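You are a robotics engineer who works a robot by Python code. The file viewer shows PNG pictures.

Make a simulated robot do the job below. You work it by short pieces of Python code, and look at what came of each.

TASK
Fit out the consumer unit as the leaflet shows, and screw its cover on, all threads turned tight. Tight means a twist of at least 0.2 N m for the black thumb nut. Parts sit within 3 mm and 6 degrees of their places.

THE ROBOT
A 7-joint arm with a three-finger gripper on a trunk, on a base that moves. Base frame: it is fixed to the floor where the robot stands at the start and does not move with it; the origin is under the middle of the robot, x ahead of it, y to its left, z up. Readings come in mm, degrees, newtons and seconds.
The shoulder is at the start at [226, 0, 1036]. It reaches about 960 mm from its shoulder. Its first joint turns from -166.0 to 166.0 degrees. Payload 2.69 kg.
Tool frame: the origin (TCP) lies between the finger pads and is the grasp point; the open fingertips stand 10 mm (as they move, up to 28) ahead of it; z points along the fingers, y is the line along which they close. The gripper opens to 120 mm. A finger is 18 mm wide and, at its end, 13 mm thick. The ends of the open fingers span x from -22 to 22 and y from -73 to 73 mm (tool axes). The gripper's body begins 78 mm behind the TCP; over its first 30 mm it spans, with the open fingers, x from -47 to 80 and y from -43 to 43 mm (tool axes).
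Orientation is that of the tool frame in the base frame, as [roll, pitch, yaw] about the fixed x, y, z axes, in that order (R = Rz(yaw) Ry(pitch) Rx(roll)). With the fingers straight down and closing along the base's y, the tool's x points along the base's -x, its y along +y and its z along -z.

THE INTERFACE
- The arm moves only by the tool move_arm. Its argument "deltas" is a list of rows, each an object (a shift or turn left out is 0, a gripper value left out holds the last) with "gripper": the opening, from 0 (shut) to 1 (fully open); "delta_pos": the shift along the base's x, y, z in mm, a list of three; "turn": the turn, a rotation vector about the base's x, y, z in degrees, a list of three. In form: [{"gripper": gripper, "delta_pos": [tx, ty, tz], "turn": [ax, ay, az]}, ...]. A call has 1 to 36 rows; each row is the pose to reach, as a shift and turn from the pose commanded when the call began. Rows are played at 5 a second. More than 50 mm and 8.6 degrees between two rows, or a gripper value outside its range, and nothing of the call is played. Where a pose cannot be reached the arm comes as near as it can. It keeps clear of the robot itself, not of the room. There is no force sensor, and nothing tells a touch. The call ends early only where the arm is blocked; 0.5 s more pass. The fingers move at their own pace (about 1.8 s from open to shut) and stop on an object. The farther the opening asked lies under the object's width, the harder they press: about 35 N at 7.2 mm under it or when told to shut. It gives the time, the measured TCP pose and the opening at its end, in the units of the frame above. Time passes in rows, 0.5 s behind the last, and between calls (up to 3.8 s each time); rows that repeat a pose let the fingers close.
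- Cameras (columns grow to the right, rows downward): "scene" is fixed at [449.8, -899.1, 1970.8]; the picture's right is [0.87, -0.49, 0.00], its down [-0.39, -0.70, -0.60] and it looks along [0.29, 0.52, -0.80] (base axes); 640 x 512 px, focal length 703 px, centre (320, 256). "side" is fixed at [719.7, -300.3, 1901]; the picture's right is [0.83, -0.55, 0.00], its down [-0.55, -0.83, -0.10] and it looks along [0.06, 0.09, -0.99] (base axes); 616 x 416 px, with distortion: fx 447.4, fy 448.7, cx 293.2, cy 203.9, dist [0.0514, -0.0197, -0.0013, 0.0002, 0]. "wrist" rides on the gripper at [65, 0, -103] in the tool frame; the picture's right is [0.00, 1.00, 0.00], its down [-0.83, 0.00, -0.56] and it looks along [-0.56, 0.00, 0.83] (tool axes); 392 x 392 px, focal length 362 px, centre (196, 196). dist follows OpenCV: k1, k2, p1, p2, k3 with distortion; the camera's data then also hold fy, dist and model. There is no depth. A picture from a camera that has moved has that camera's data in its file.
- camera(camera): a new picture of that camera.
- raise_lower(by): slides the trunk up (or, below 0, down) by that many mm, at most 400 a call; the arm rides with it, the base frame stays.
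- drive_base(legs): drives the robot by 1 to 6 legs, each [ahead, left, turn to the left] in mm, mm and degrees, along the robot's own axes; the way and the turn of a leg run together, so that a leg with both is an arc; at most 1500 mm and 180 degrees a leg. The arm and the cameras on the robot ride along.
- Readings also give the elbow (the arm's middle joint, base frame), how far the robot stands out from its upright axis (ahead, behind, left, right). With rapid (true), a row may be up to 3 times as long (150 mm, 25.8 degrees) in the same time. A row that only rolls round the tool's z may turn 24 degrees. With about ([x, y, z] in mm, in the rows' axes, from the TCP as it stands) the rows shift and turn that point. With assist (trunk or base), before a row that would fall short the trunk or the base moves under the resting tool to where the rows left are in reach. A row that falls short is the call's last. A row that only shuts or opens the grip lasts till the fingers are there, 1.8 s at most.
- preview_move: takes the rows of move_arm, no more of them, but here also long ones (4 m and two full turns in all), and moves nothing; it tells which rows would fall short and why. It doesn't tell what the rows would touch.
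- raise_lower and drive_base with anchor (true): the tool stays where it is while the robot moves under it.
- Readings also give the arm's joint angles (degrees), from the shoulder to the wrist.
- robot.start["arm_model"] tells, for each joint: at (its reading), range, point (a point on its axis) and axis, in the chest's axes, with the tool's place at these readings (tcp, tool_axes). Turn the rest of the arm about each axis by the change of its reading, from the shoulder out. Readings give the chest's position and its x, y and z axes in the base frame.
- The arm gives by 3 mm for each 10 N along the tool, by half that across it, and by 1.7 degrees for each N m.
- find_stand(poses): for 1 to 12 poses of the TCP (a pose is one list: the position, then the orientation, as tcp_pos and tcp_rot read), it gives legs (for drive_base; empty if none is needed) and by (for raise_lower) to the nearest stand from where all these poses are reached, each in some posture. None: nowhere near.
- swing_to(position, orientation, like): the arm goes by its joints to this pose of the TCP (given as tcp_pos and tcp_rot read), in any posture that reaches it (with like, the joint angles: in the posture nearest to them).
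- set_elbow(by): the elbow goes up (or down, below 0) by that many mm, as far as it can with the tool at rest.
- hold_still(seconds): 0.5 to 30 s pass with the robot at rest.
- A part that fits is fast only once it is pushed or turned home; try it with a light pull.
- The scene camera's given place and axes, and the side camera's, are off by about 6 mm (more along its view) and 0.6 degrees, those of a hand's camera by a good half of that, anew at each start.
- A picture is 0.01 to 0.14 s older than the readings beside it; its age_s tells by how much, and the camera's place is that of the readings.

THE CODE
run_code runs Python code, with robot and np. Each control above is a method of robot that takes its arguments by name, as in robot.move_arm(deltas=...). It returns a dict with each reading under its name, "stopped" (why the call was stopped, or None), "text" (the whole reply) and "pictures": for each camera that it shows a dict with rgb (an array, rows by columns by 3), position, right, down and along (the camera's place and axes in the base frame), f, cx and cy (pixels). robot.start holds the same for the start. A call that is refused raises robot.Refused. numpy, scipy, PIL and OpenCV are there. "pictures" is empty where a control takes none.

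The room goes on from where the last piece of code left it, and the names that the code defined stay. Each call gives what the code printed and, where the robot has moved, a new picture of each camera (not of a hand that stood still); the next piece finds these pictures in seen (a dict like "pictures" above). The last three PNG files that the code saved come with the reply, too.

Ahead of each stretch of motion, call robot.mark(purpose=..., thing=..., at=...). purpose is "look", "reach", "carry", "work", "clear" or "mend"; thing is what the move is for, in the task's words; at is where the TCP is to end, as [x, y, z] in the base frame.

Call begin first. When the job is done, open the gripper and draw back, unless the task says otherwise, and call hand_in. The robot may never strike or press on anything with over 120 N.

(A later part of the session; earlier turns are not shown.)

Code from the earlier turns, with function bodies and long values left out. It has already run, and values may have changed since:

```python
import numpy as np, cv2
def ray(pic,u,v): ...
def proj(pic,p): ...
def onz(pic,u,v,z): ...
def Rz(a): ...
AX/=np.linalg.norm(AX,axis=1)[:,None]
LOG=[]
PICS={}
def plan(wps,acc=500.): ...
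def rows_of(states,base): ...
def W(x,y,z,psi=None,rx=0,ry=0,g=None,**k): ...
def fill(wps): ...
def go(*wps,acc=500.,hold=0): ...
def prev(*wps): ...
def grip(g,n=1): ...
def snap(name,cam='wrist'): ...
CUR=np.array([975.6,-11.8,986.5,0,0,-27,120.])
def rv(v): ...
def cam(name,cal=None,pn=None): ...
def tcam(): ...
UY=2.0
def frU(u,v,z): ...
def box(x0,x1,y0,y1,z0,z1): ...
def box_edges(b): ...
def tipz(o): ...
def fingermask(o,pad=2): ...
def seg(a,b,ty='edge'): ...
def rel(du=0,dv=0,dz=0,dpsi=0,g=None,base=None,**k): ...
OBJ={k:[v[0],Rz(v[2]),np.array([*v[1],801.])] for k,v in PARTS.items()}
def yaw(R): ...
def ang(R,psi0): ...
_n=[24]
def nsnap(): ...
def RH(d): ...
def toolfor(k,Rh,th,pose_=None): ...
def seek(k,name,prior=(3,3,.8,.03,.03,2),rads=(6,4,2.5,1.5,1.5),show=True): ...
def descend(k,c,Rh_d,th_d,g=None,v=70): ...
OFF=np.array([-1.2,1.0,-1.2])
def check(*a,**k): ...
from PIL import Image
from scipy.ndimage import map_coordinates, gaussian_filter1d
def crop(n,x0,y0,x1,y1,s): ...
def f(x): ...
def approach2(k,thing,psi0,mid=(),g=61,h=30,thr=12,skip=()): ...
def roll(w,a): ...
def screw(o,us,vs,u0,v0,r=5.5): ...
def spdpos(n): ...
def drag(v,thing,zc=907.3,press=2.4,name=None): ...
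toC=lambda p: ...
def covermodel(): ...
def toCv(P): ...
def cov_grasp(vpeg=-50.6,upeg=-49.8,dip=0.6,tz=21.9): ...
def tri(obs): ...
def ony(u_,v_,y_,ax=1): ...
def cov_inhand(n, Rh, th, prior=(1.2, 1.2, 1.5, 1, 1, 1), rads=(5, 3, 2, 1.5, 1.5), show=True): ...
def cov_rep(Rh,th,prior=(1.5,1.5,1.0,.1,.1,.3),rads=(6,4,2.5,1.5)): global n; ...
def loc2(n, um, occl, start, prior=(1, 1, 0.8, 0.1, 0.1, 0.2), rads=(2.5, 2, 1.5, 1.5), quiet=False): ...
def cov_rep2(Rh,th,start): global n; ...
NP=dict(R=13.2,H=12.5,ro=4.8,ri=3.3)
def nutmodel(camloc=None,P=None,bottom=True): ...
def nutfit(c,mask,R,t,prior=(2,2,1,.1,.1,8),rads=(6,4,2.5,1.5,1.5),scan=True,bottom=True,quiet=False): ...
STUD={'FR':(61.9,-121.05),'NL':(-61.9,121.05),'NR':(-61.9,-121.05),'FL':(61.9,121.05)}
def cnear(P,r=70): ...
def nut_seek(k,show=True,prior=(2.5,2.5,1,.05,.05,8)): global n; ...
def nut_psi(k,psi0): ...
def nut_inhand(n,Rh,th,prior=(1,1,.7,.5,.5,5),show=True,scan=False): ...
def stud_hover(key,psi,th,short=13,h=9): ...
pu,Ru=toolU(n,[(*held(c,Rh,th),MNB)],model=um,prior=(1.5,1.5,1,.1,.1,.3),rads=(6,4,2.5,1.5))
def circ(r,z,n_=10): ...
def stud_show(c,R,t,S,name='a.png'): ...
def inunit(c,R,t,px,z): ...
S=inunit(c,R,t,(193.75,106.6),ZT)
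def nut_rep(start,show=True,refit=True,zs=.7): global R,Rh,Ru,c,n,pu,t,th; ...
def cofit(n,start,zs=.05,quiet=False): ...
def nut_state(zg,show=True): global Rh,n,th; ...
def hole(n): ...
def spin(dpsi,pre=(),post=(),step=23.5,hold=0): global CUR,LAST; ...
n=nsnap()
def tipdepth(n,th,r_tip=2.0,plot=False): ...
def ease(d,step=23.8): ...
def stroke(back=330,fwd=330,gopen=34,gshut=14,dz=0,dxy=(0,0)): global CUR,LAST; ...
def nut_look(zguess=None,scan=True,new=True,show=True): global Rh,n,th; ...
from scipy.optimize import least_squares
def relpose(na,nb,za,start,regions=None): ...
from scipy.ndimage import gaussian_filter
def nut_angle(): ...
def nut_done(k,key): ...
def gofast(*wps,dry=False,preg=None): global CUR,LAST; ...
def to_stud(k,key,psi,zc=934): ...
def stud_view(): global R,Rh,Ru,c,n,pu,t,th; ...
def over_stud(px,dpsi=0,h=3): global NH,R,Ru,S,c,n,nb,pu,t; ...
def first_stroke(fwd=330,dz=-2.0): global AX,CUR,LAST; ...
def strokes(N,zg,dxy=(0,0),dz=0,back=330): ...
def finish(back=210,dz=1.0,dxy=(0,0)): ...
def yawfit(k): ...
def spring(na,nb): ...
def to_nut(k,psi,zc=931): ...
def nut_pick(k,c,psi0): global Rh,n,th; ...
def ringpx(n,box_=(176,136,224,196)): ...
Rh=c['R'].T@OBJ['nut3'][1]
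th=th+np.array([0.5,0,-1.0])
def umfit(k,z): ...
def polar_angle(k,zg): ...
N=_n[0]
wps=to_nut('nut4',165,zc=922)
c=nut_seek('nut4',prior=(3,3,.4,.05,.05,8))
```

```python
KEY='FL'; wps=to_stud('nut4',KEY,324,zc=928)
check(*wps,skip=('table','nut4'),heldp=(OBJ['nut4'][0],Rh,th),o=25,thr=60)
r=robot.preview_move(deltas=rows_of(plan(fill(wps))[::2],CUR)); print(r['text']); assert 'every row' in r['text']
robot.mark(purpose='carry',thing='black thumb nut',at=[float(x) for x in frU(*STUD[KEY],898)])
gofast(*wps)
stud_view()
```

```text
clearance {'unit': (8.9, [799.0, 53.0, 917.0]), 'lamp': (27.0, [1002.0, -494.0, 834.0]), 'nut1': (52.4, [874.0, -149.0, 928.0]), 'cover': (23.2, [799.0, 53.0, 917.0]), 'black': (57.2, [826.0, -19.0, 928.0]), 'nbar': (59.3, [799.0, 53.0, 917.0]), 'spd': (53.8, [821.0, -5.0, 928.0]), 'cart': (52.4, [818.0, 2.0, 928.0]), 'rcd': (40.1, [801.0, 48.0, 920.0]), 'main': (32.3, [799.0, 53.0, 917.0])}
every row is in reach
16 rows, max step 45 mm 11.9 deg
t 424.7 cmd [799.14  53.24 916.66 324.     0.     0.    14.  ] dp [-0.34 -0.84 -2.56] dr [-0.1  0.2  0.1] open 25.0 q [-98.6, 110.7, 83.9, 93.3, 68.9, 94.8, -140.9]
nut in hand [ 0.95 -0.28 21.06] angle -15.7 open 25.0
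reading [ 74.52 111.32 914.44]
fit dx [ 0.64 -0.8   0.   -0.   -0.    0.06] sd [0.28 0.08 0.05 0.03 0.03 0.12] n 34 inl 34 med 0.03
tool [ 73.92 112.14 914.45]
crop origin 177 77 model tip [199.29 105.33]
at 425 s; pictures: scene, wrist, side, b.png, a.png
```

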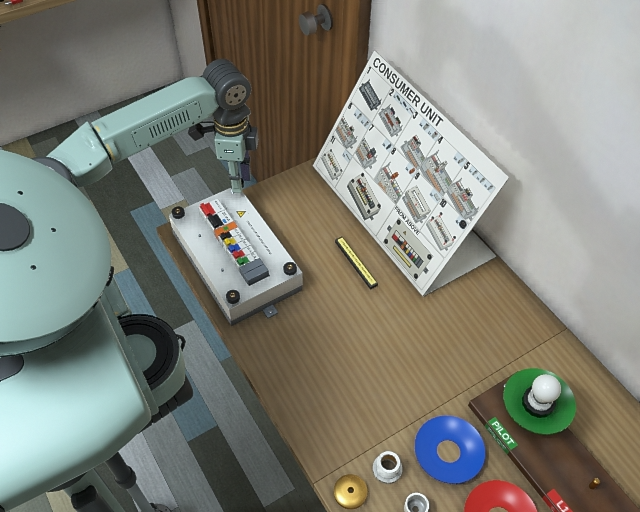

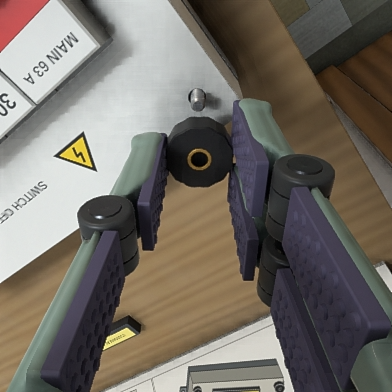

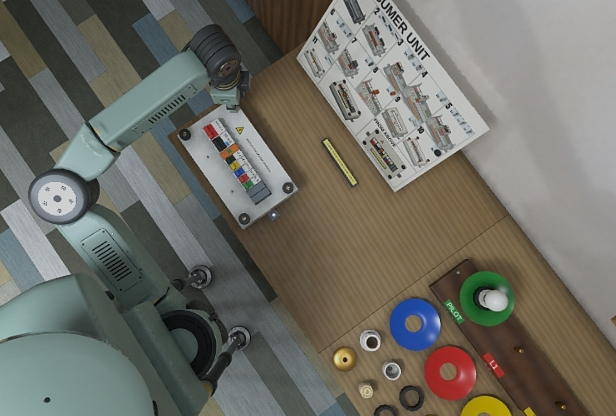

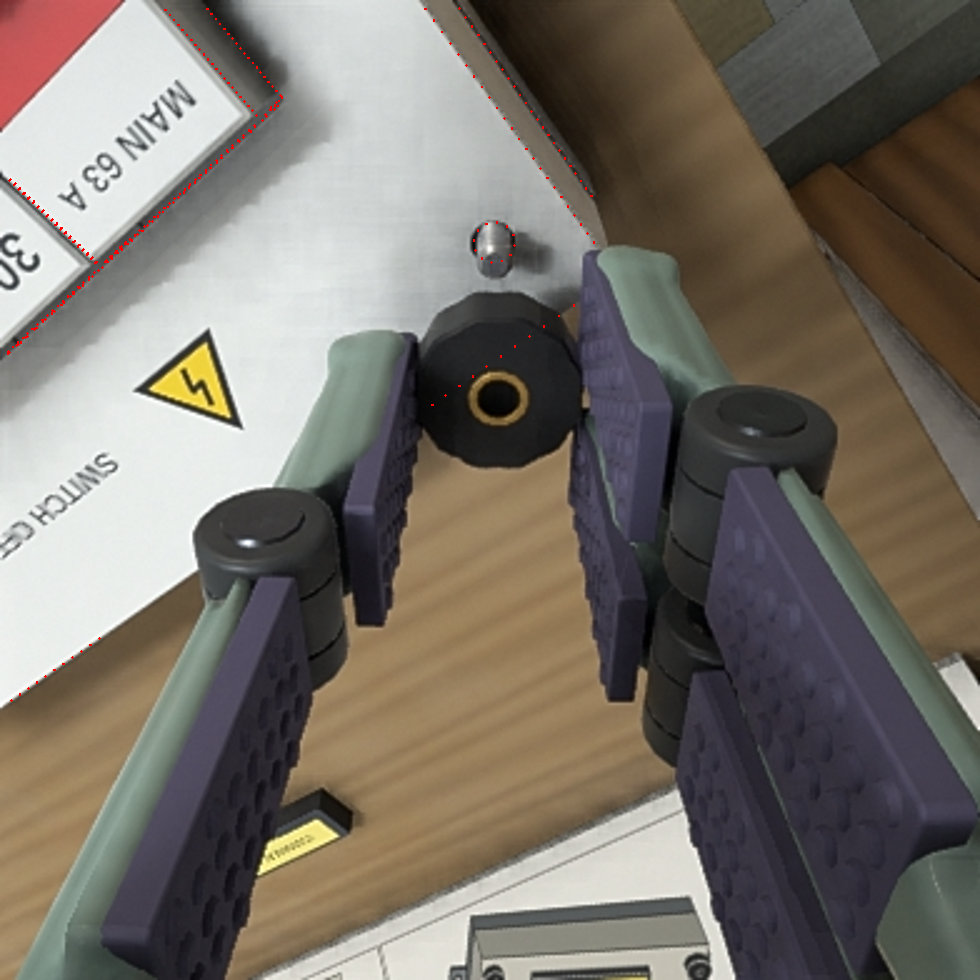

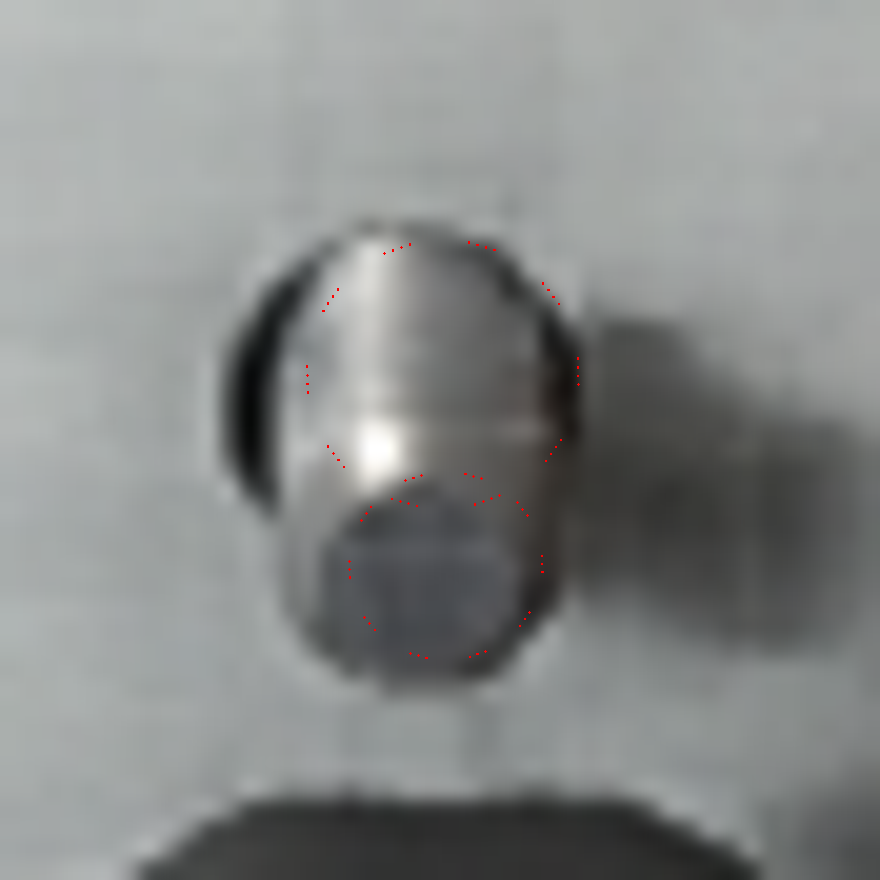

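```python
nV=n; puV=pu.copy()
over_stud((197.9,106.25),dpsi=20)
a_=umfit(nV,puV[2]); b_=umfit(n,pu[2]); print('relative move by all edges',b_-a_,'by the cover',pu-puV)
```

```text
stud [ 61.86 120.36 872.6 ] move [-10.95   8.29  -5.5 ]
t 426.4 cmd [787.9   61.14 911.16 344.     0.     0.    14.  ] dp [-1.2   2.36 -1.26] dr [-0.04  0.22  0.1 ] open 25.0 q [-100.6, 111.9, 85.4, 93.8, 67.8, 93.0, -158.8]
fit dx [ 0.76  0.25  0.   -0.   -0.    0.05] sd [0.33 0.1  0.05 0.03 0.03 0.18] n 37 inl 37 med 0.04
reading [ 62.56 122.46 909.38] tool [ 62.19 120.21 908.95] nut-stud [-0.79 -0.16  3.  ]
fit dx [ 0.11 -0.74  0.   -0.01  0.01 -0.08] sd [0.05 0.07 0.05 0.03 0.03 0.05] n 259 inl 227 med 0.35
fit dx [-1.52  0.74 -0.   -0.01 -0.   -0.05] sd [0.07 0.08 0.05 0.03 0.03 0.09] n 199 inl 173 med 0.41
relative move by all edges [-10.38   9.61  -5.5 ] by the cover [-11.72   8.06  -5.5 ]
at 426 s; pictures: scene, wrist, side, a.png
```

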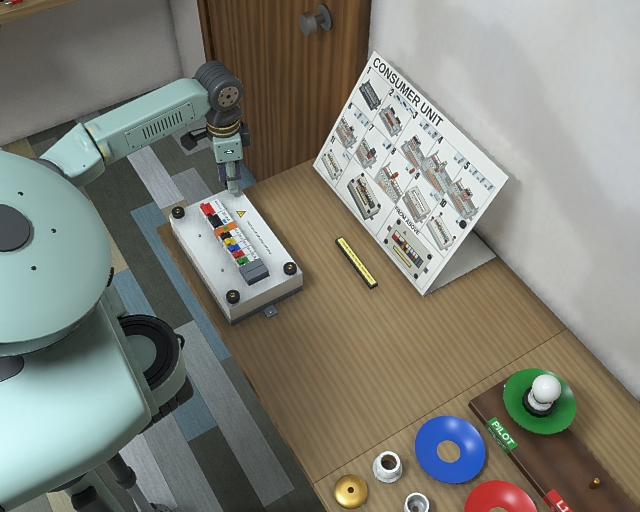

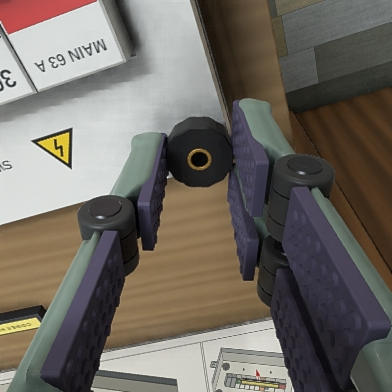

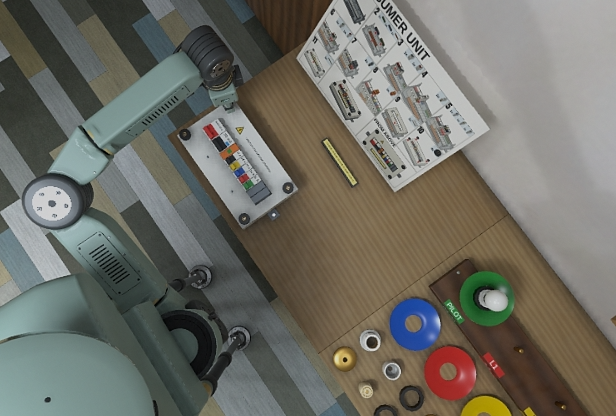

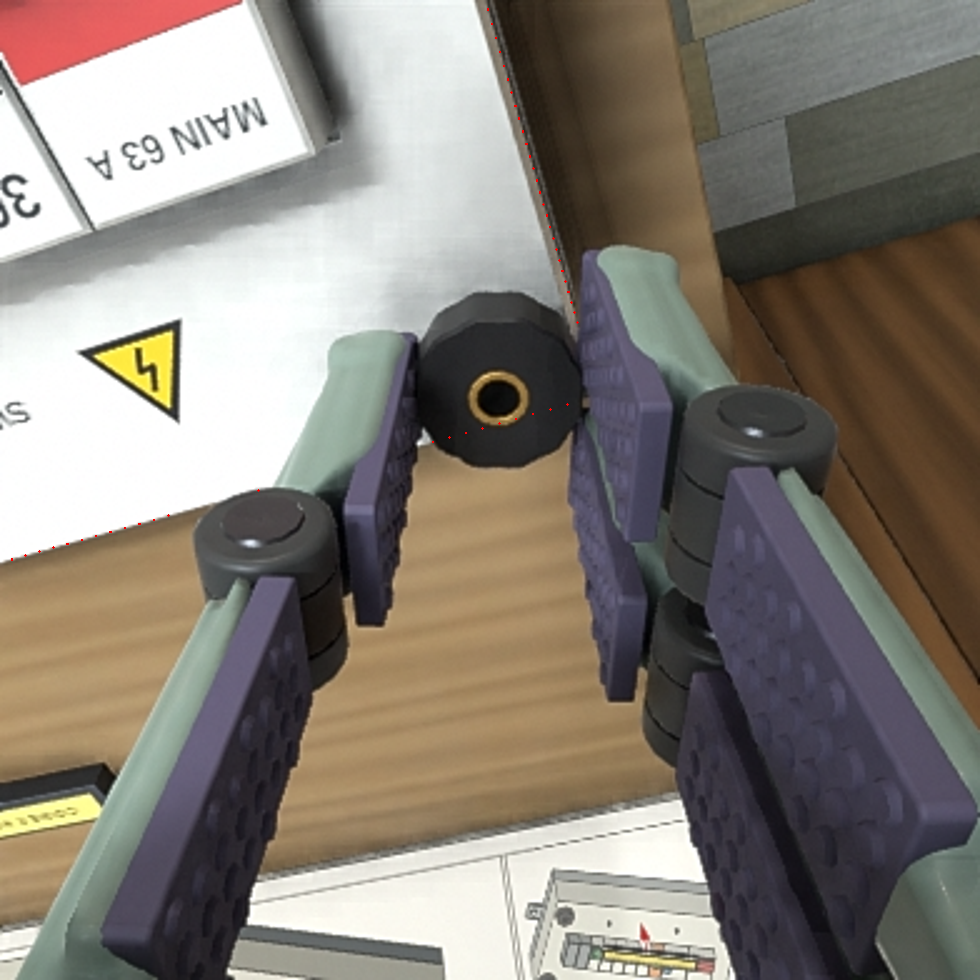

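```python
def dense(na,nb,pua,Rua,x0,zfix=None):
    ct=tcam(); A=gaussian_filter(PICS[na]['rgb'].astype(float).mean(2),1.0); B=gaussian_filter(PICS[nb]['rgb'].astype(float).mean(2),1.0)
    gm=np.hypot(*np.gradient(A)); m=~fingermask(PICS[na]['open'],5); mb=fingermask(PICS[nb]['open'],5)
    yy,xx=np.mgrid[:392,:392]; m&=np.hypot(xx-199,yy-156)>44; m&=(xx>4)&(xx<388)&(yy>4)&(yy<388)&(gm>5)
    Rb0=Rz(-UY)@cam(nb)['R']@cam(na)['R'].T@Rz(UY)@Rua
    P=[];I=[]
    for x_,y_ in zip(xx[m],yy[m]):
        o,d=ray(ct,x_+.5,y_+.5); o=pua+Rua@o; d=Rua@d
        p=o+d*(877.4-o[2])/d[2]
        if not(abs(p[0])<21.5 and abs(p[1])<107):
            if abs(p[0])<34 and abs(p[1])<118: continue
            p=o+d*(860.6-o[2])/d[2]
            if abs(p[0])>81.5 or abs(p[1]+.8)>133: continue
        q=proj(ct,[(p-pua-x0)@Rb0])[0]
        if not(6<q[0]<386 and 6<q[1]<386) or mb[int(q[1]),int(q[0])] or np.hypot(q[0]-199,q[1]-156)<44: continue
        P.append(p); I.append(A[y_,x_])
    P=np.array(P); I=np.array(I)
    def f(x):
        px=proj(ct,(P-pua-x[:3])@(rv(x[3:6])@Rb0))
        return np.r_[x[6]*map_coordinates(B,[px[:,1]-.5,px[:,0]-.5],order=1,mode='nearest')+x[7]-I,x[3:5]*100]
    s=least_squares(f,np.r_[x0,0,0,0,1,0],loss='soft_l1',f_scale=6,x_scale=[1,1,1,.2,.2,.2,.05,5])
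    print('n',len(P),'rel',s.x,'rms %.1f'%np.sqrt(np.median(s.fun**2))); return pua+s.x[:3],rv(s.x[3:6])@Rb0
c1,R1,t1,pu1,Ru1=cofit(nV,puV,quiet=True)
for x0 in ([-11.7,8.3,-5.5],[-10.6,9.6,-5.5]):
    pb,Rb=dense(nV,n,pu1,Ru1,np.array(x0)); nb=pb+Rb@(th+[0,0,NP['H']]); print(nb-S)
```

```text
n 3531 rel [-12.21   9.45  -5.     0.06  -0.27   0.04   0.92  -0.16] rms 2.9
[-1.13  1.27  3.5 ]
n 3385 rel [-12.22   9.46  -5.03   0.04  -0.27   0.05   0.92  -0.03] rms 2.8
[-1.14  1.27  3.46]
at 426 s; pictures: none, as the robot has not moved
```

```python
go(rel(1.0,-1.4,-1.5,v=12,b=.7),rel(1.0,-1.4,-12.5,v=22))
d0=nut_look(21,scan=False)
```

```text
t 427.4 cmd [788.95  59.78 898.66 344.     0.     0.    14.  ] dp [-0.75  2.32  1.94] dr [-0.23  0.27  0.1 ] open 25.0 q [-100.4, 111.2, 86.2, 94.2, 68.3, 92.3, -159.1]
nut in hand [ 0.53 -0.29 21.91] angle -15.0 open 25.0
reading [ 63.88 120.33 900.23]
tip depth 5.95 [ 5.  8.  9.  9.  9.  8.  8.  8.  8.  8.  7.  6.  9. 14. 25. 35. 37. 38. 37. 35. 32. 34.]
at 427 s; pictures: scene, wrist, side, a.png
```

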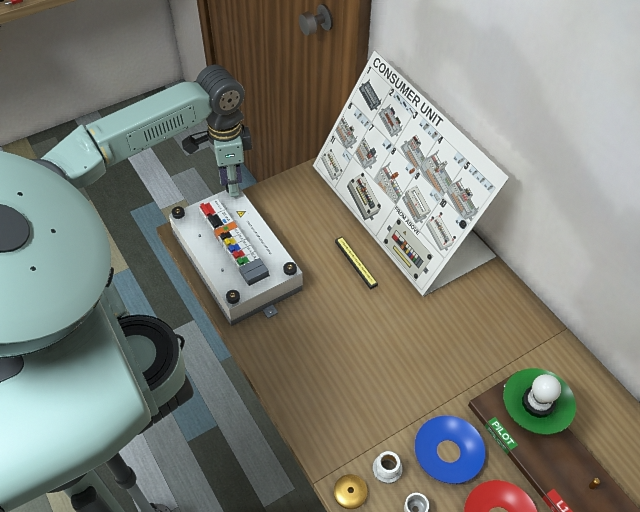

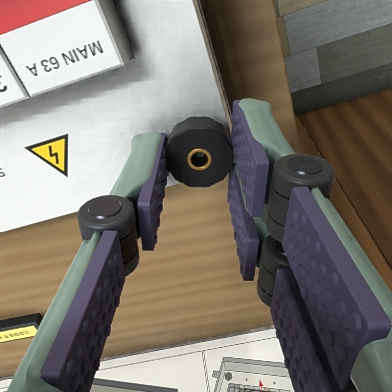

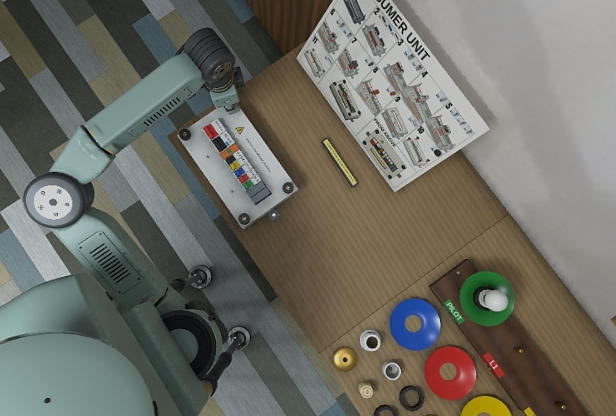

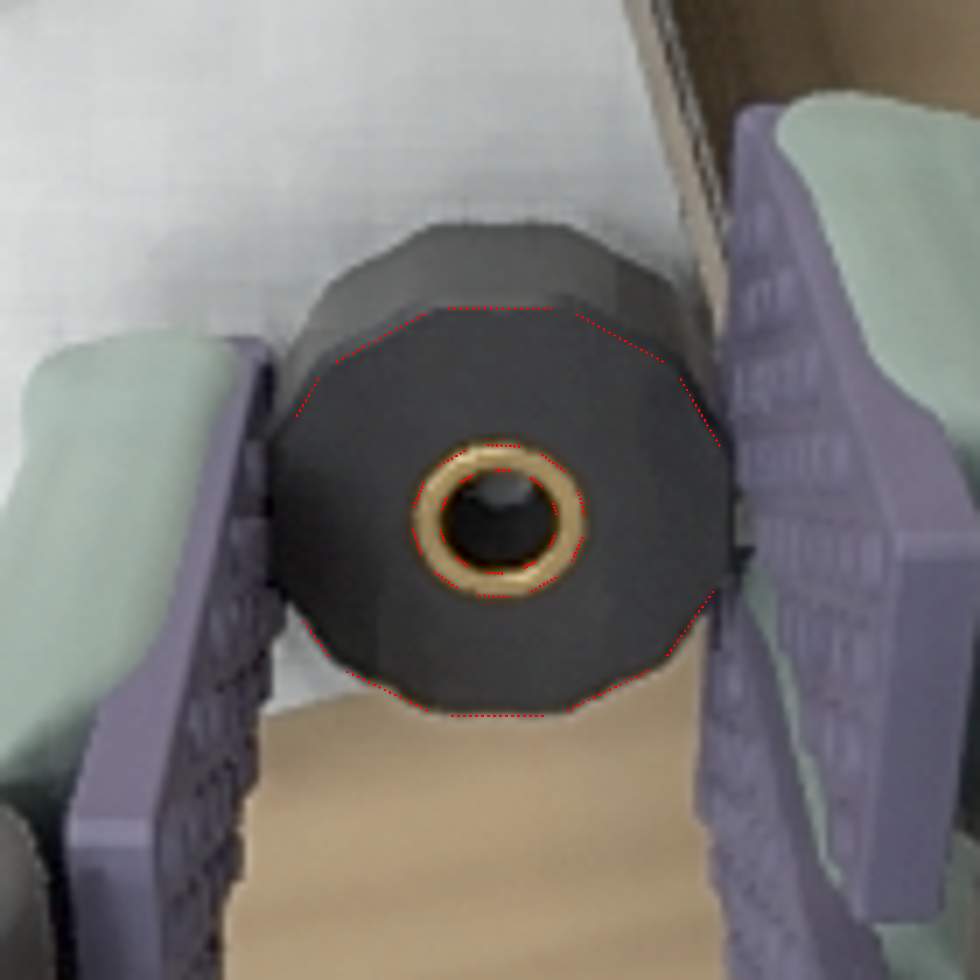

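```python
robot.mark(purpose='work',thing='black thumb nut',at=[float(x) for x in frU(*STUD[KEY],893)])
th[0]=0.9; th[2]=21.2
first_stroke(dz=-0.7); d1=nut_look(21,scan=False)
assert d1<5.3
D_,dxy=strokes(3,17,dxy=tuple(AX-CUR[:2]),dz=-2.4); print(D_,dxy)
```

```text
t 430.9 cmd [788.86  60.25 897.96  14.     0.     0.    14.  ] dp [-0.26  2.05  1.24] dr [ 0.12 -0.07  0.4 ] open 25.0 q [-99.3, 101.6, 77.5, 94.8, 77.3, 101.2, 167.6]
nut in hand [ 0.5  -0.19 21.82] angle -15.8 open 25.0
reading [ 64.22 121.27 899.03]
tip depth 4.60 [ 9.  9. 12. 12. 11. 11. 11. 11. 11. 11. 11. 22. 33. 43. 46. 47. 46. 46. 46. 45. 43. 43.]
t 439.0 cmd [788.03  59.84 895.56  14.     0.     0.    14.  ] dp [-0.83  1.56 -2.16] dr [0.12 0.34 0.4 ] open 25.0 q [-98.9, 99.5, 76.5, 95.1, 79.3, 102.7, 167.1]
nut in hand [ 0.05 -0.2  16.75] angle -15.4 open 25.0
reading [ 63.71 121.01 893.24]
tip depth 3.80 [ 5. 10. 11. 11. 11. 10. 10.  9. 12. 19. 43. 54. 57. 53. 51. 49. 49. 48. 48. 48. 49. 49.]
t 447.0 cmd [788.03  59.84 895.56  14.     0.     0.    14.  ] dp [-1.43  1.76 -0.96] dr [0.1  0.02 0.4 ] open 25.0 q [-99.4, 100.9, 77.5, 95.1, 77.9, 101.2, 167.6]
nut in hand [-0.01 -0.2  18.66] angle -45.2 open 25.0
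reading [ 62.87 120.93 894.52]
tip depth 2.80 [12. 11. 14. 13. 12. 11. 13. 20. 47. 60. 64. 64. 63. 62. 62. 63. 65. 65. 63. 61. 60. 58.]
t 455.1 cmd [788.03  59.84 895.56  14.     0.     0.    14.  ] dp [-0.13  3.66 -1.26] dr [0.19 0.05 0.3 ] open 25.0 q [-98.9, 99.2, 76.1, 95.1, 79.6, 102.9, 167.3]
nut in hand [-0.05 -0.14 19.39] angle -46.6 open 25.0
reading [ 63.63 121.85 894.07]
tip depth 2.05 [10. 12. 13. 12. 11. 29. 55. 89. 87. 84. 84. 84. 84. 85. 87. 89. 89. 88. 89. 89. 89. 72.]
[np.float64(3.8000000000000043), np.float64(2.8000000000000034), np.float64(2.0500000000000025)] (0, 0)
at 455 s; pictures: scene, wrist, side, a.png
```

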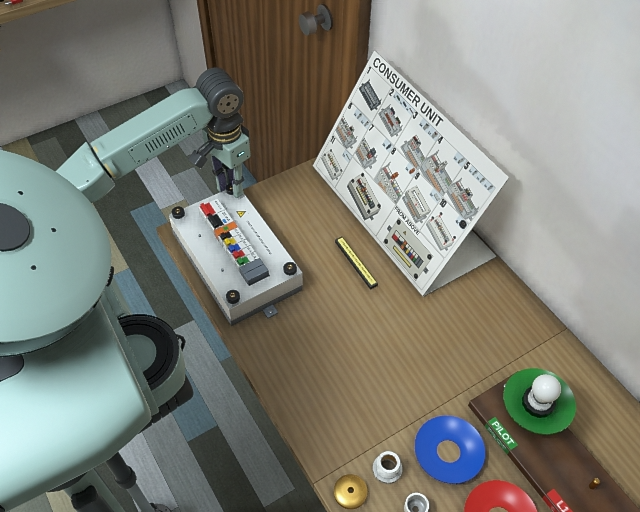

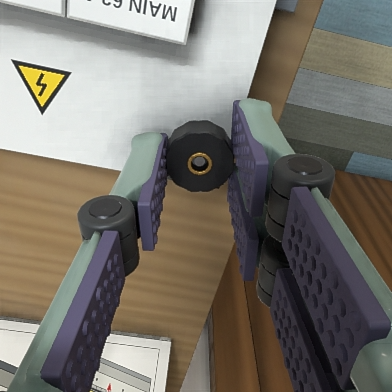

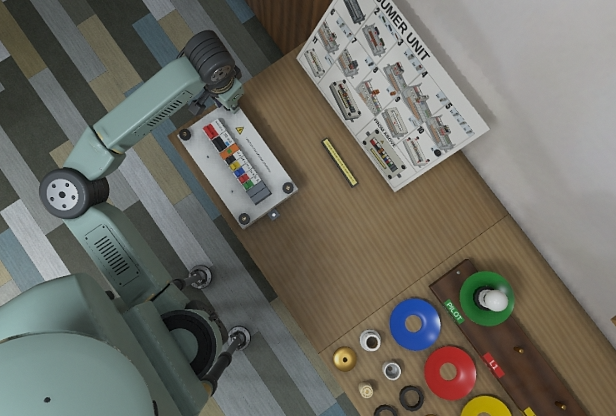

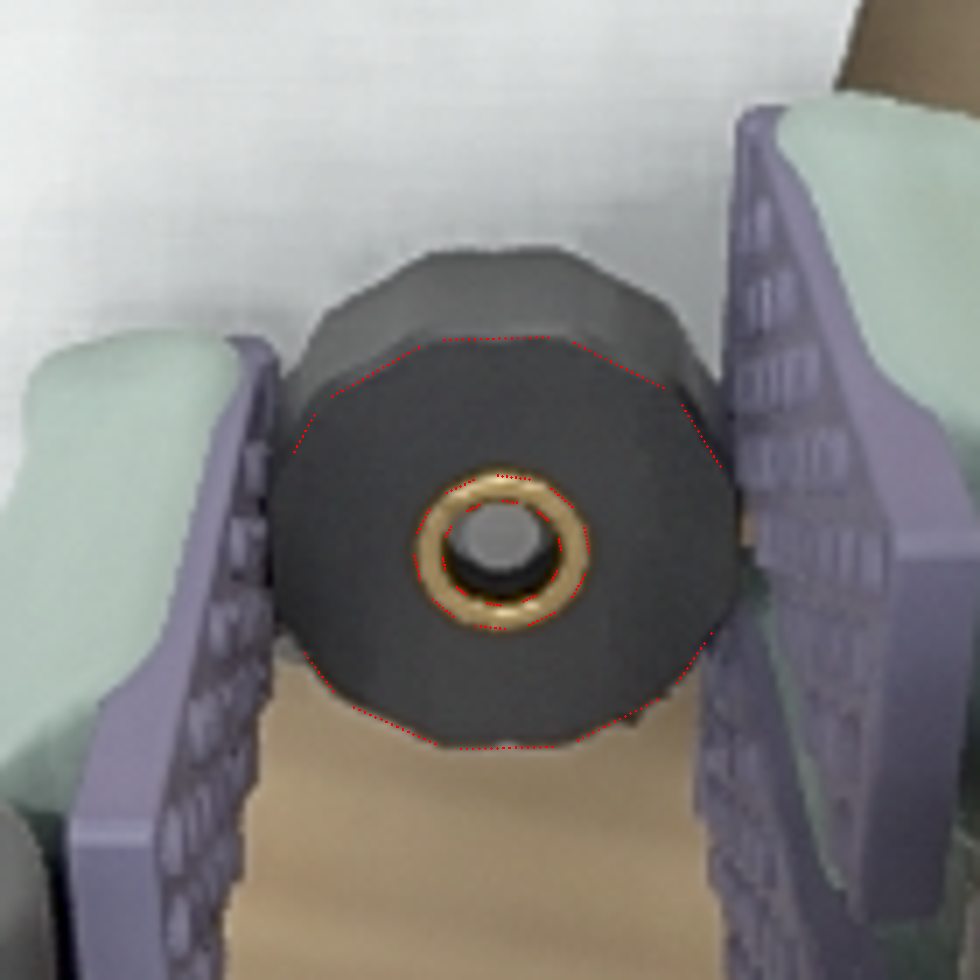

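```python
stroke(240,240); d0=nut_look(th[2]+.3)
if LOG[-1][2][2]>0.75:
    nL=n; grip(36); nU=nsnap(); print(yawfit(nL),yawfit(nU)); spring(nL,nU)
```

```text
t 461.7 cmd [788.03  59.84 895.56  14.     0.     0.    14.  ] dp [-1.83  1.06 -2.26] dr [0.02 0.32 1.5 ] open 24.6 q [-99.5, 101.7, 78.4, 95.2, 77.1, 100.6, 166.5]
nut in hand [-1.65  0.1  18.76] angle -47.8 open 24.6
reading [ 62.7  120.43 893.47]
tip depth 1.55 [ 5.  9. 10.  9. 29. 55. 90. 92. 88. 84. 84. 85. 84. 83. 83. 83. 83. 83. 83. 85. 59. 44.]
t 462.3 cmd [788.03  59.84 895.56  14.     0.     0.    36.  ] dp [-0.03  1.56 -2.56] dr [-0.    0.41  0.3 ] open 36.0 q [-99.2, 101.8, 78.3, 95.0, 77.1, 100.7, 167.5]
(np.float64(13.597587811939432), array([ 60.46, 120.3 , 893.38])) (np.float64(12.351173591495623), array([ 63.27, 119.34, 893.17]))
n 3947 rel [ 2.12 -1.25  0.93 -0.01  0.12 -1.25  1.06 -3.04] rms 2.8 -> twist 0.73 Nm
at 462 s; pictures: scene, wrist, side, a.png
```

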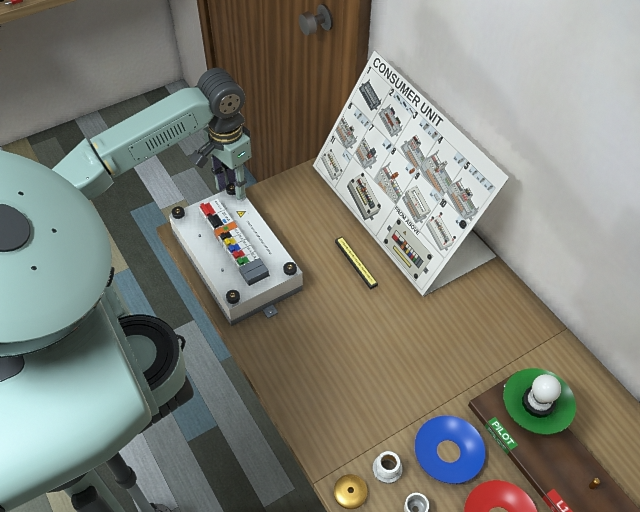

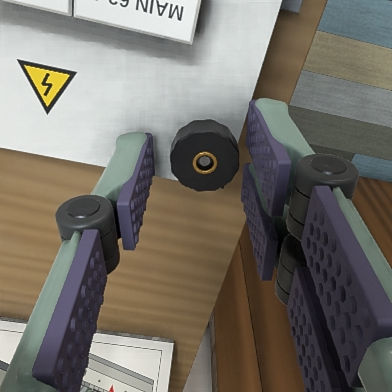

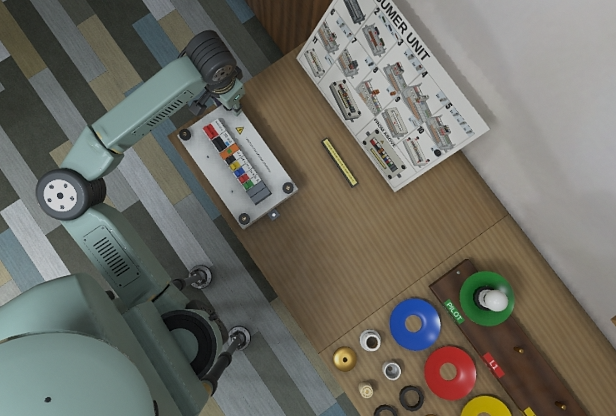

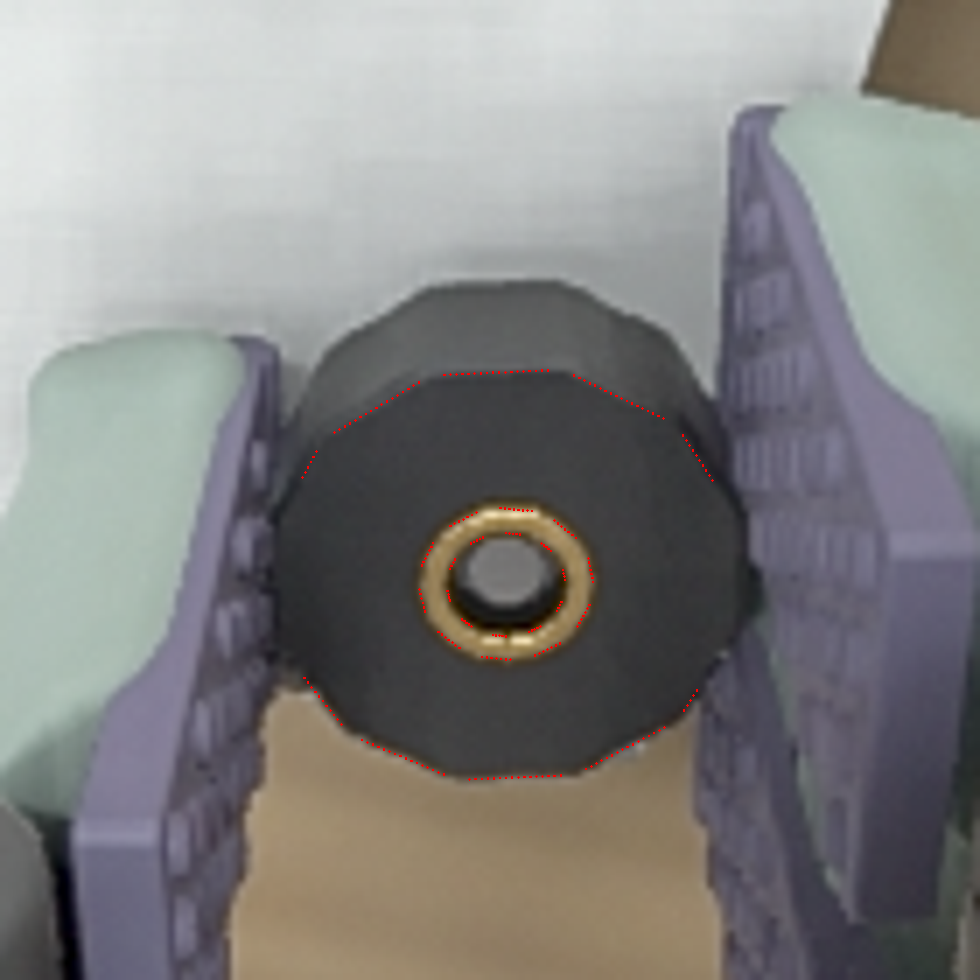

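```python
nut_done('nut4','FL')
snap('D10','side'); snap('S10','scene')
print(OBJ['strip'][1:],OBJ['strip'][0]['b'])
L=[]
for k,p in PICS.items():
    if k[0] in 'SD': continue
    c_=cam(k); P=np.array([[940,-186+v_,809.] for v_ in np.linspace(-68,68,15)]); d=(P-c_['position'])@c_['along']
    if d.min()>50:
        px=proj(c_,P); ok=(px>3).all(1)&(px<389).all(1); m=fingermask(p['open']); 
        ok[ok]=~m[px[ok,1].astype(int),px[ok,0].astype(int)]
        if ok.sum()>=5: L.append((int(ok.sum()),round(d.mean()),k,bool(ok[0]),bool(ok[-1])))
L.sort(key=lambda x:(-x[0],x[1])); print(L[:24])
Image.fromarray(np.concatenate([np.concatenate([PICS[l[2]]['rgb'] for l in L[i:i+3]],1) for i in (0,3)],0)).save('a.png')
```

```text
[array([[1., 0., 0.],
       [0., 1., 0.],
       [0., 0., 1.]]), array([ 940., -186.,  801.])] [array([[ -9., -68.,   0.],
       [  9.,  68.,   8.]])]
Traceback (most recent call last):
  File "code255", line 9, in <module>
    px=proj(c_,P); ok=(px>3).all(1)&(px<389).all(1); m=fingermask(p['open']);
                                                                  ~^^^^^^^^
KeyError: 'open'
at 462 s; pictures: none, as the robot has not moved
```

```python
L=[]
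for k,p in PICS.items():
    if k[0] in 'SD' or p.get('open') is None: continue
    c_=cam(k); P=np.array([[940,-186+v_,809.] for v_ in np.linspace(-68,68,15)]); d=(P-c_['position'])@c_['along']
    if d.min()>50:
        px=proj(c_,P); ok=(px>3).all(1)&(px<389).all(1); m=fingermask(p['open']); 
        ok[ok]=~m[px[ok,1].astype(int),px[ok,0].astype(int)]
        if ok.sum()>=5: L.append((int(ok.sum()),round(d.mean()),k,bool(ok[0]),bool(ok[-1])))
L.sort(key=lambda x:(-x[0],x[1])); print(L[:30])
Image.fromarray(np.concatenate([np.concatenate([PICS[l[2]]['rgb'] for l in L[i:i+3]],1) for i in (0,3,6)],0)).save('a.png')
```

```text
code26:3: ComplexWarning: Casting complex values to real discards the imaginary part
  def box(x0,x1,y0,y1,z0,z1): return np.array([[x0,y0,z0],[x1,y1,z1]],float)
[(15, 256, 'w90', True, True), (15, 258, 'w91', True, True), (15, 284, 'w89', True, True), (15, 318, 'w68', True, True), (11, 290, 'w69', True, False), (11, 291, 'w70', True, False), (9, 320, 'w121', True, False), (7, 177, 'w30', False, False), (7, 219, 'w28', False, False), (7, 268, 'w175', True, False), (7, 269, 'w176', True, False), (7, 270, 'w174', True, False), (7, 272, 'w177', True, False), (7, 273, 'w173', True, False), (7, 339, 'w202', False, False), (6, 175, 'w29', False, False), (5, 115, 'w15', False, False), (5, 149, 'w14', False, False)]
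at 462 s; pictures: a.png
```

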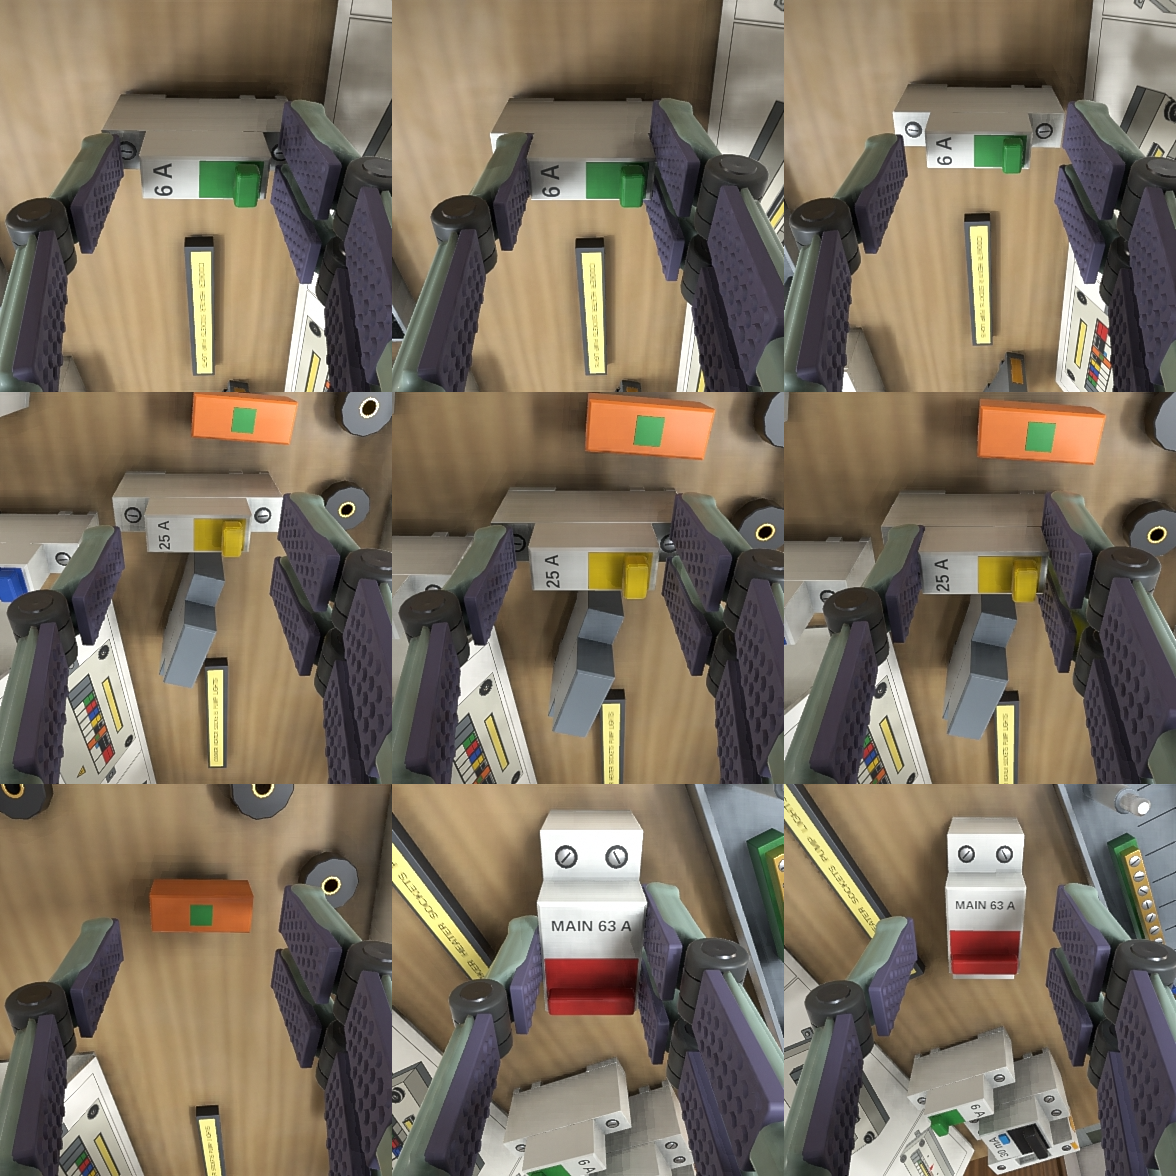

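```python
def stripmodel(Ls,Ws,Hs,Ll,Wl):
    e=box_edges(box(-Ws/2,Ws/2,-Ls/2,Ls/2,-Hs,0)); Q=np.array([[-Wl/2,-Ll/2,0.05],[Wl/2,-Ll/2,0.05],[Wl/2,Ll/2,0.05],[-Wl/2,Ll/2,0.05]])
    return {'e':list(e)+[seg(Q[i],Q[(i+1)%4]) for i in range(4)],'b':[box(-Ws/2,Ws/2,-Ls/2,Ls/2,-Hs,0)]}
for k,pts in (('w90',[(186,248),(213,248),(215,375),(193,375),(185,237),(212,236)]),):
    c_=cam(k); print([onz(c_,*p,z).round(1) for p,z in zip(pts,(809,809,809,809,801,801))])
Image.fromarray(np.concatenate([crop('w90',170,228,230,388,6),crop('w68',185,232,245,392,6),np.rot90(crop('w175',140,268,300,328,6))],1)).save('a.png')
```

```text
[array([ 931.7, -118.6,  809. ]), array([ 948., -119.,  809.]), array([ 949.5, -257. ,  809. ]), array([ 931.6, -256.5,  809. ]), array([ 930.9, -116.7,  801. ]), array([ 947.6, -116.3,  801. ])]
at 462 s; pictures: a.png
```

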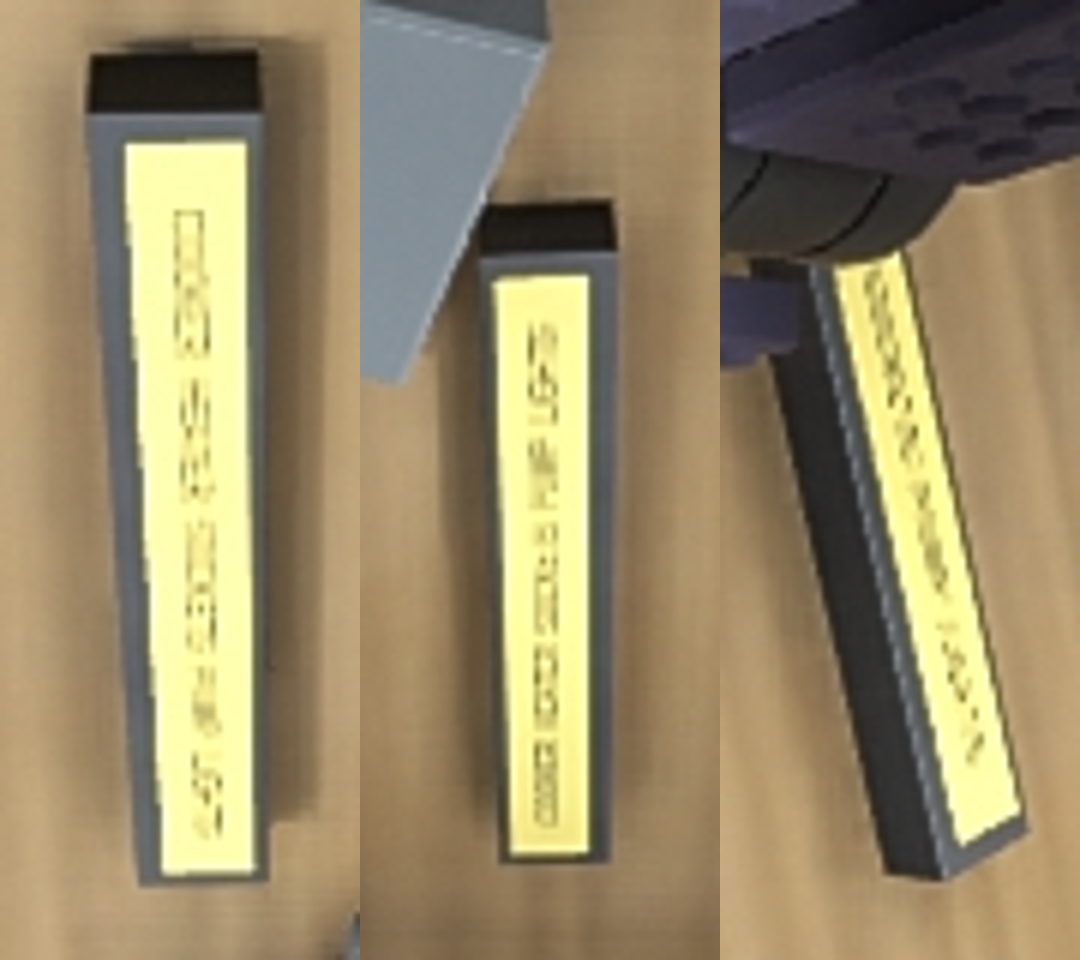

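```python
obs=[]
def addo(k,org,xo,items):
    for (px,py),pt in items: obs.append((k,np.array([org[0]+(px-xo)/6,org[1]+py/6]),pt))
addo('w90',(170,228),0,[((87,114),('t',-1,1)),((262,113),('t',1,1)),((139,885),('t',-1,-1)),((269,881),('t',1,-1)),((91,56),('b',-1,1)),((260,53),('b',1,1)),((125,143),('l',-1,1)),((247,141),('l',1,1)),((162,874),('l',-1,-1)),((254,872),('l',1,-1))])
addo('w68',(185,232),360,[((479,256),('t',1,-1)),((618,252),('t',-1,-1)),((501,863),('t',1,1)),((610,862),('t',-1,1)),((612,200),('b',-1,-1)),((492,277),('l',1,-1)),((588,274),('l',-1,-1)),((511,853),('l',1,1)),((589,852),('l',-1,1))])
def sres(x):
    Ls,Ws,Hs,Ll,Wl,lo,x0,y0,ya=x[:9]; out=[]
    for k,px,(ty,su,sv) in obs:
        p={'t':[su*Ws/2,sv*Ls/2,Hs],'b':[su*Ws/2,sv*Ls/2,0],'l':[su*Wl/2+lo,sv*Ll/2,Hs+.1]}[ty]
        d=x[9:12] if k=='w90' else x[12:15]
        out+=list(proj(cam(k),[Rz(ya)@np.array(p)+[x0,y0,801]+d])[0]-px)
    return np.r_[np.array(out)/0.35,x[9:]/1.0]
s=least_squares(sres,np.r_[136,17,9,130,12,0,940,-186,0,np.zeros(6)]); print(s.x.round(2),np.sqrt(np.mean(s.fun**2)))
```

```text
[ 139.47   17.62    9.17  132.34   12.4     0.91  940.71 -188.43    0.37   -0.63    0.76   -1.1     0.63   -0.76   -0.91] 0.6273040758724268
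at 462 s; pictures: none, as the robot has not moved
```

```python
def stripmodel(Ls=139.6,Ws=17.7,Hs=9.3,Ll=132.2,Wl=12.3,lo=0.9):
    e=box_edges(box(-Ws/2,Ws/2,-Ls/2,Ls/2,-Hs,0)); Q=np.array([[lo-Wl/2,-Ll/2,0.05],[lo+Wl/2,-Ll/2,0.05],[lo+Wl/2,Ll/2,0.05],[lo-Wl/2,Ll/2,0.05]])
    return {'e':list(e)+[seg(Q[i],Q[(i+1)%4]) for i in range(4)],'b':[box(-Ws/2,Ws/2,-Ls/2,Ls/2,-Hs,0)]}
MS=stripmodel(); OBJ['strip']=[MS,Rz(0.37),np.array([940.7,-188.4,810.3])]
Rh_d=RH(90); th_d=np.array([0,0,21.5]); print(tipz(17),tipz(30))
pg,Rg_=toolfor('strip',Rh_d,th_d); hov=pg+[0,0,24]-OFF; ps=ang(Rg_,90)[0]
e_=(hov-CUR[:3])[:2]; e_/=np.linalg.norm(e_)
wps=[W(CUR[0],CUR[1],920,CUR[3]+3,g=36,v=150,b=12),W(*(CUR[:2]+e_*110),920,CUR[3]+32,g=34,b=40),W(*(hov[:2]-e_*35),hov[2]+28,ps-6,g=30,b=25),W(*hov,ps,g=30,v=100)]
check(*wps,skip=('table','nut4','unit'),thr=50,need=4); prev(*wps)
robot.mark(purpose='reach',thing='label strip',at=[float(x) for x in pg])
go(*wps)
n=nsnap(); c=seek('strip',n,prior=(2.5,2.5,.7,.05,.05,1.5),rads=(7,5,3,2,1.5))
```

```text
26.57845802673876 27.28948187995305
clearance {'leaflet': (44.1, [942.0, -189.0, 857.0]), 'main': (22.6, [788.0, 60.0, 896.0]), 'rcd': (28.7, [788.0, 60.0, 896.0]), 'nbar': (41.7, [788.0, 60.0, 896.0]), 'cover': (7.6, [788.0, 60.0, 896.0]), 'strip': (20.0, [942.0, -189.0, 857.0])}
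12 rows; every row is in reach
t 465.1 cmd [ 941.9  -189.4   857.     90.37    0.      0.     30.  ] dp [-1.2  1.2 -0.5] dr [-0.2  -0.1   0.43] open 29.8 q [-69.2, 108.1, 88.3, 100.2, 71.8, 88.2, 58.1]
fit dx [-0.33 -0.   -0.43  0.    0.   -0.13] sd [0.02 0.36 0.37 0.05 0.05 0.04] n 297 inl 284 med 0.18
strip at [ 940.37 -188.4   809.87] yaw 0.2 in tool [ 1.41 -0.28 46.66]
at 465 s; pictures: scene, wrist, side, a.png
```

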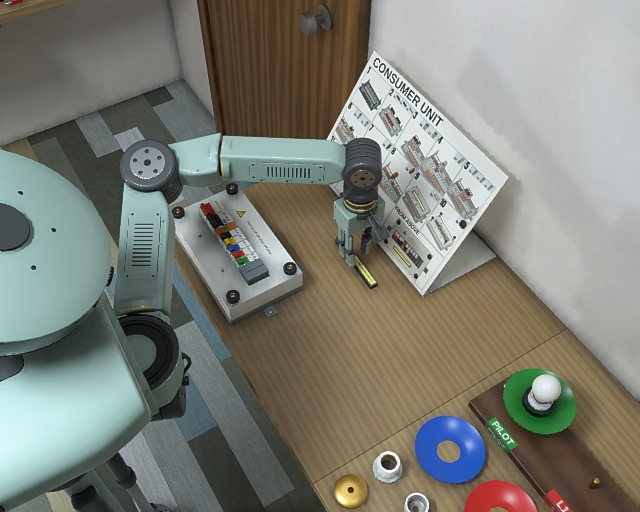

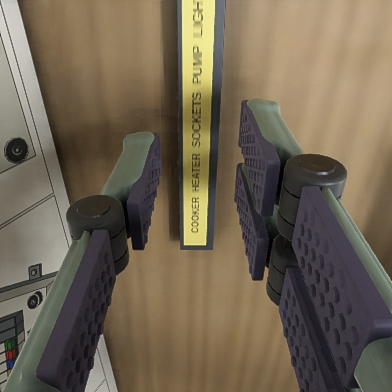

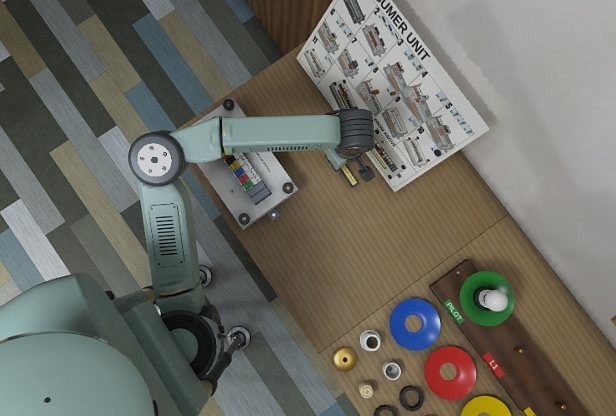

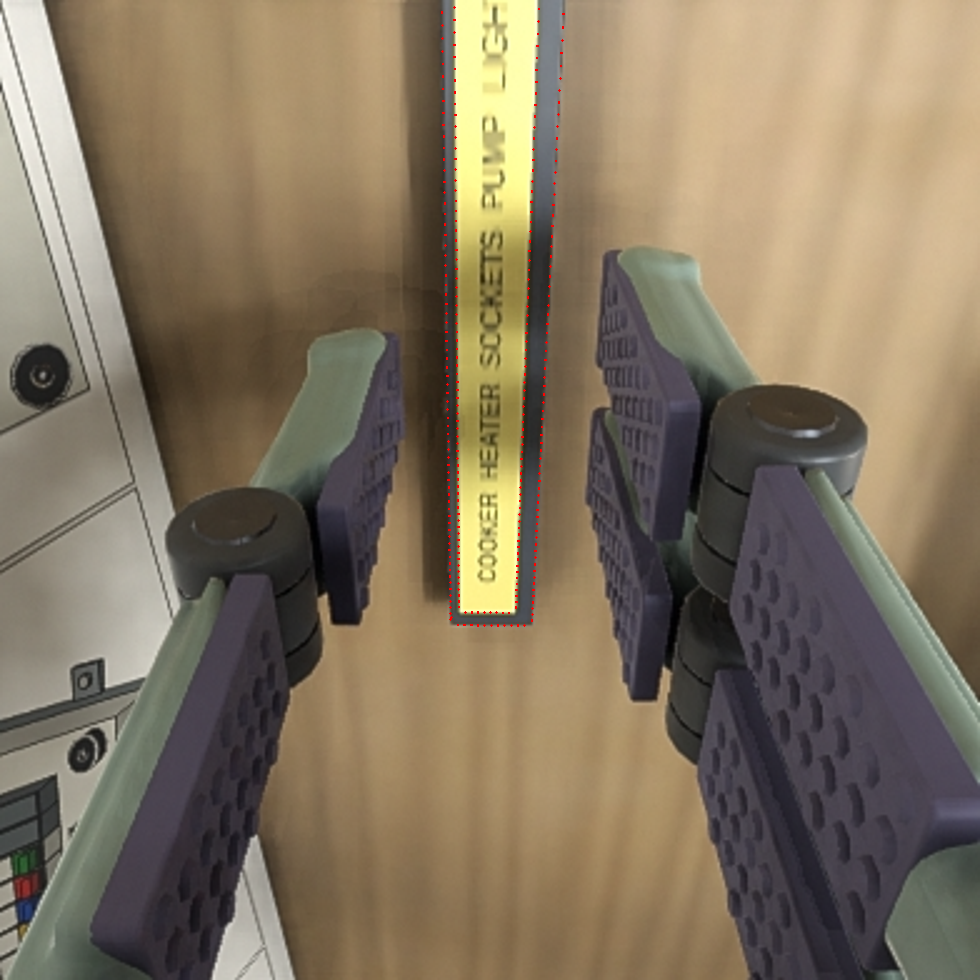

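```python
N_SH=n
c,err=descend('strip',c,Rh_d,th_d,g=28,v=60)
```

```text
t 466.2 cmd [ 942.31 -190.94  831.84   89.67    0.      0.     28.  ] dp [-1.01  2.54 -1.64] dr [-0.1  -0.1   0.24] open 28.0 q [-68.8, 106.3, 90.5, 101.3, 74.0, 86.3, 58.3]
fit dx [ 0.76  0.12 -0.6   0.    0.    0.09] sd [0.02 0.37 0.31 0.05 0.05 0.03] n 310 inl 296 med 0.20
strip at [ 941.13 -188.28  809.27] yaw 0.3 in tool [-0.44  0.   21.24]
grasp error [-0.44  0.   -0.26]
at 466 s; pictures: scene, wrist, side, a.png
```

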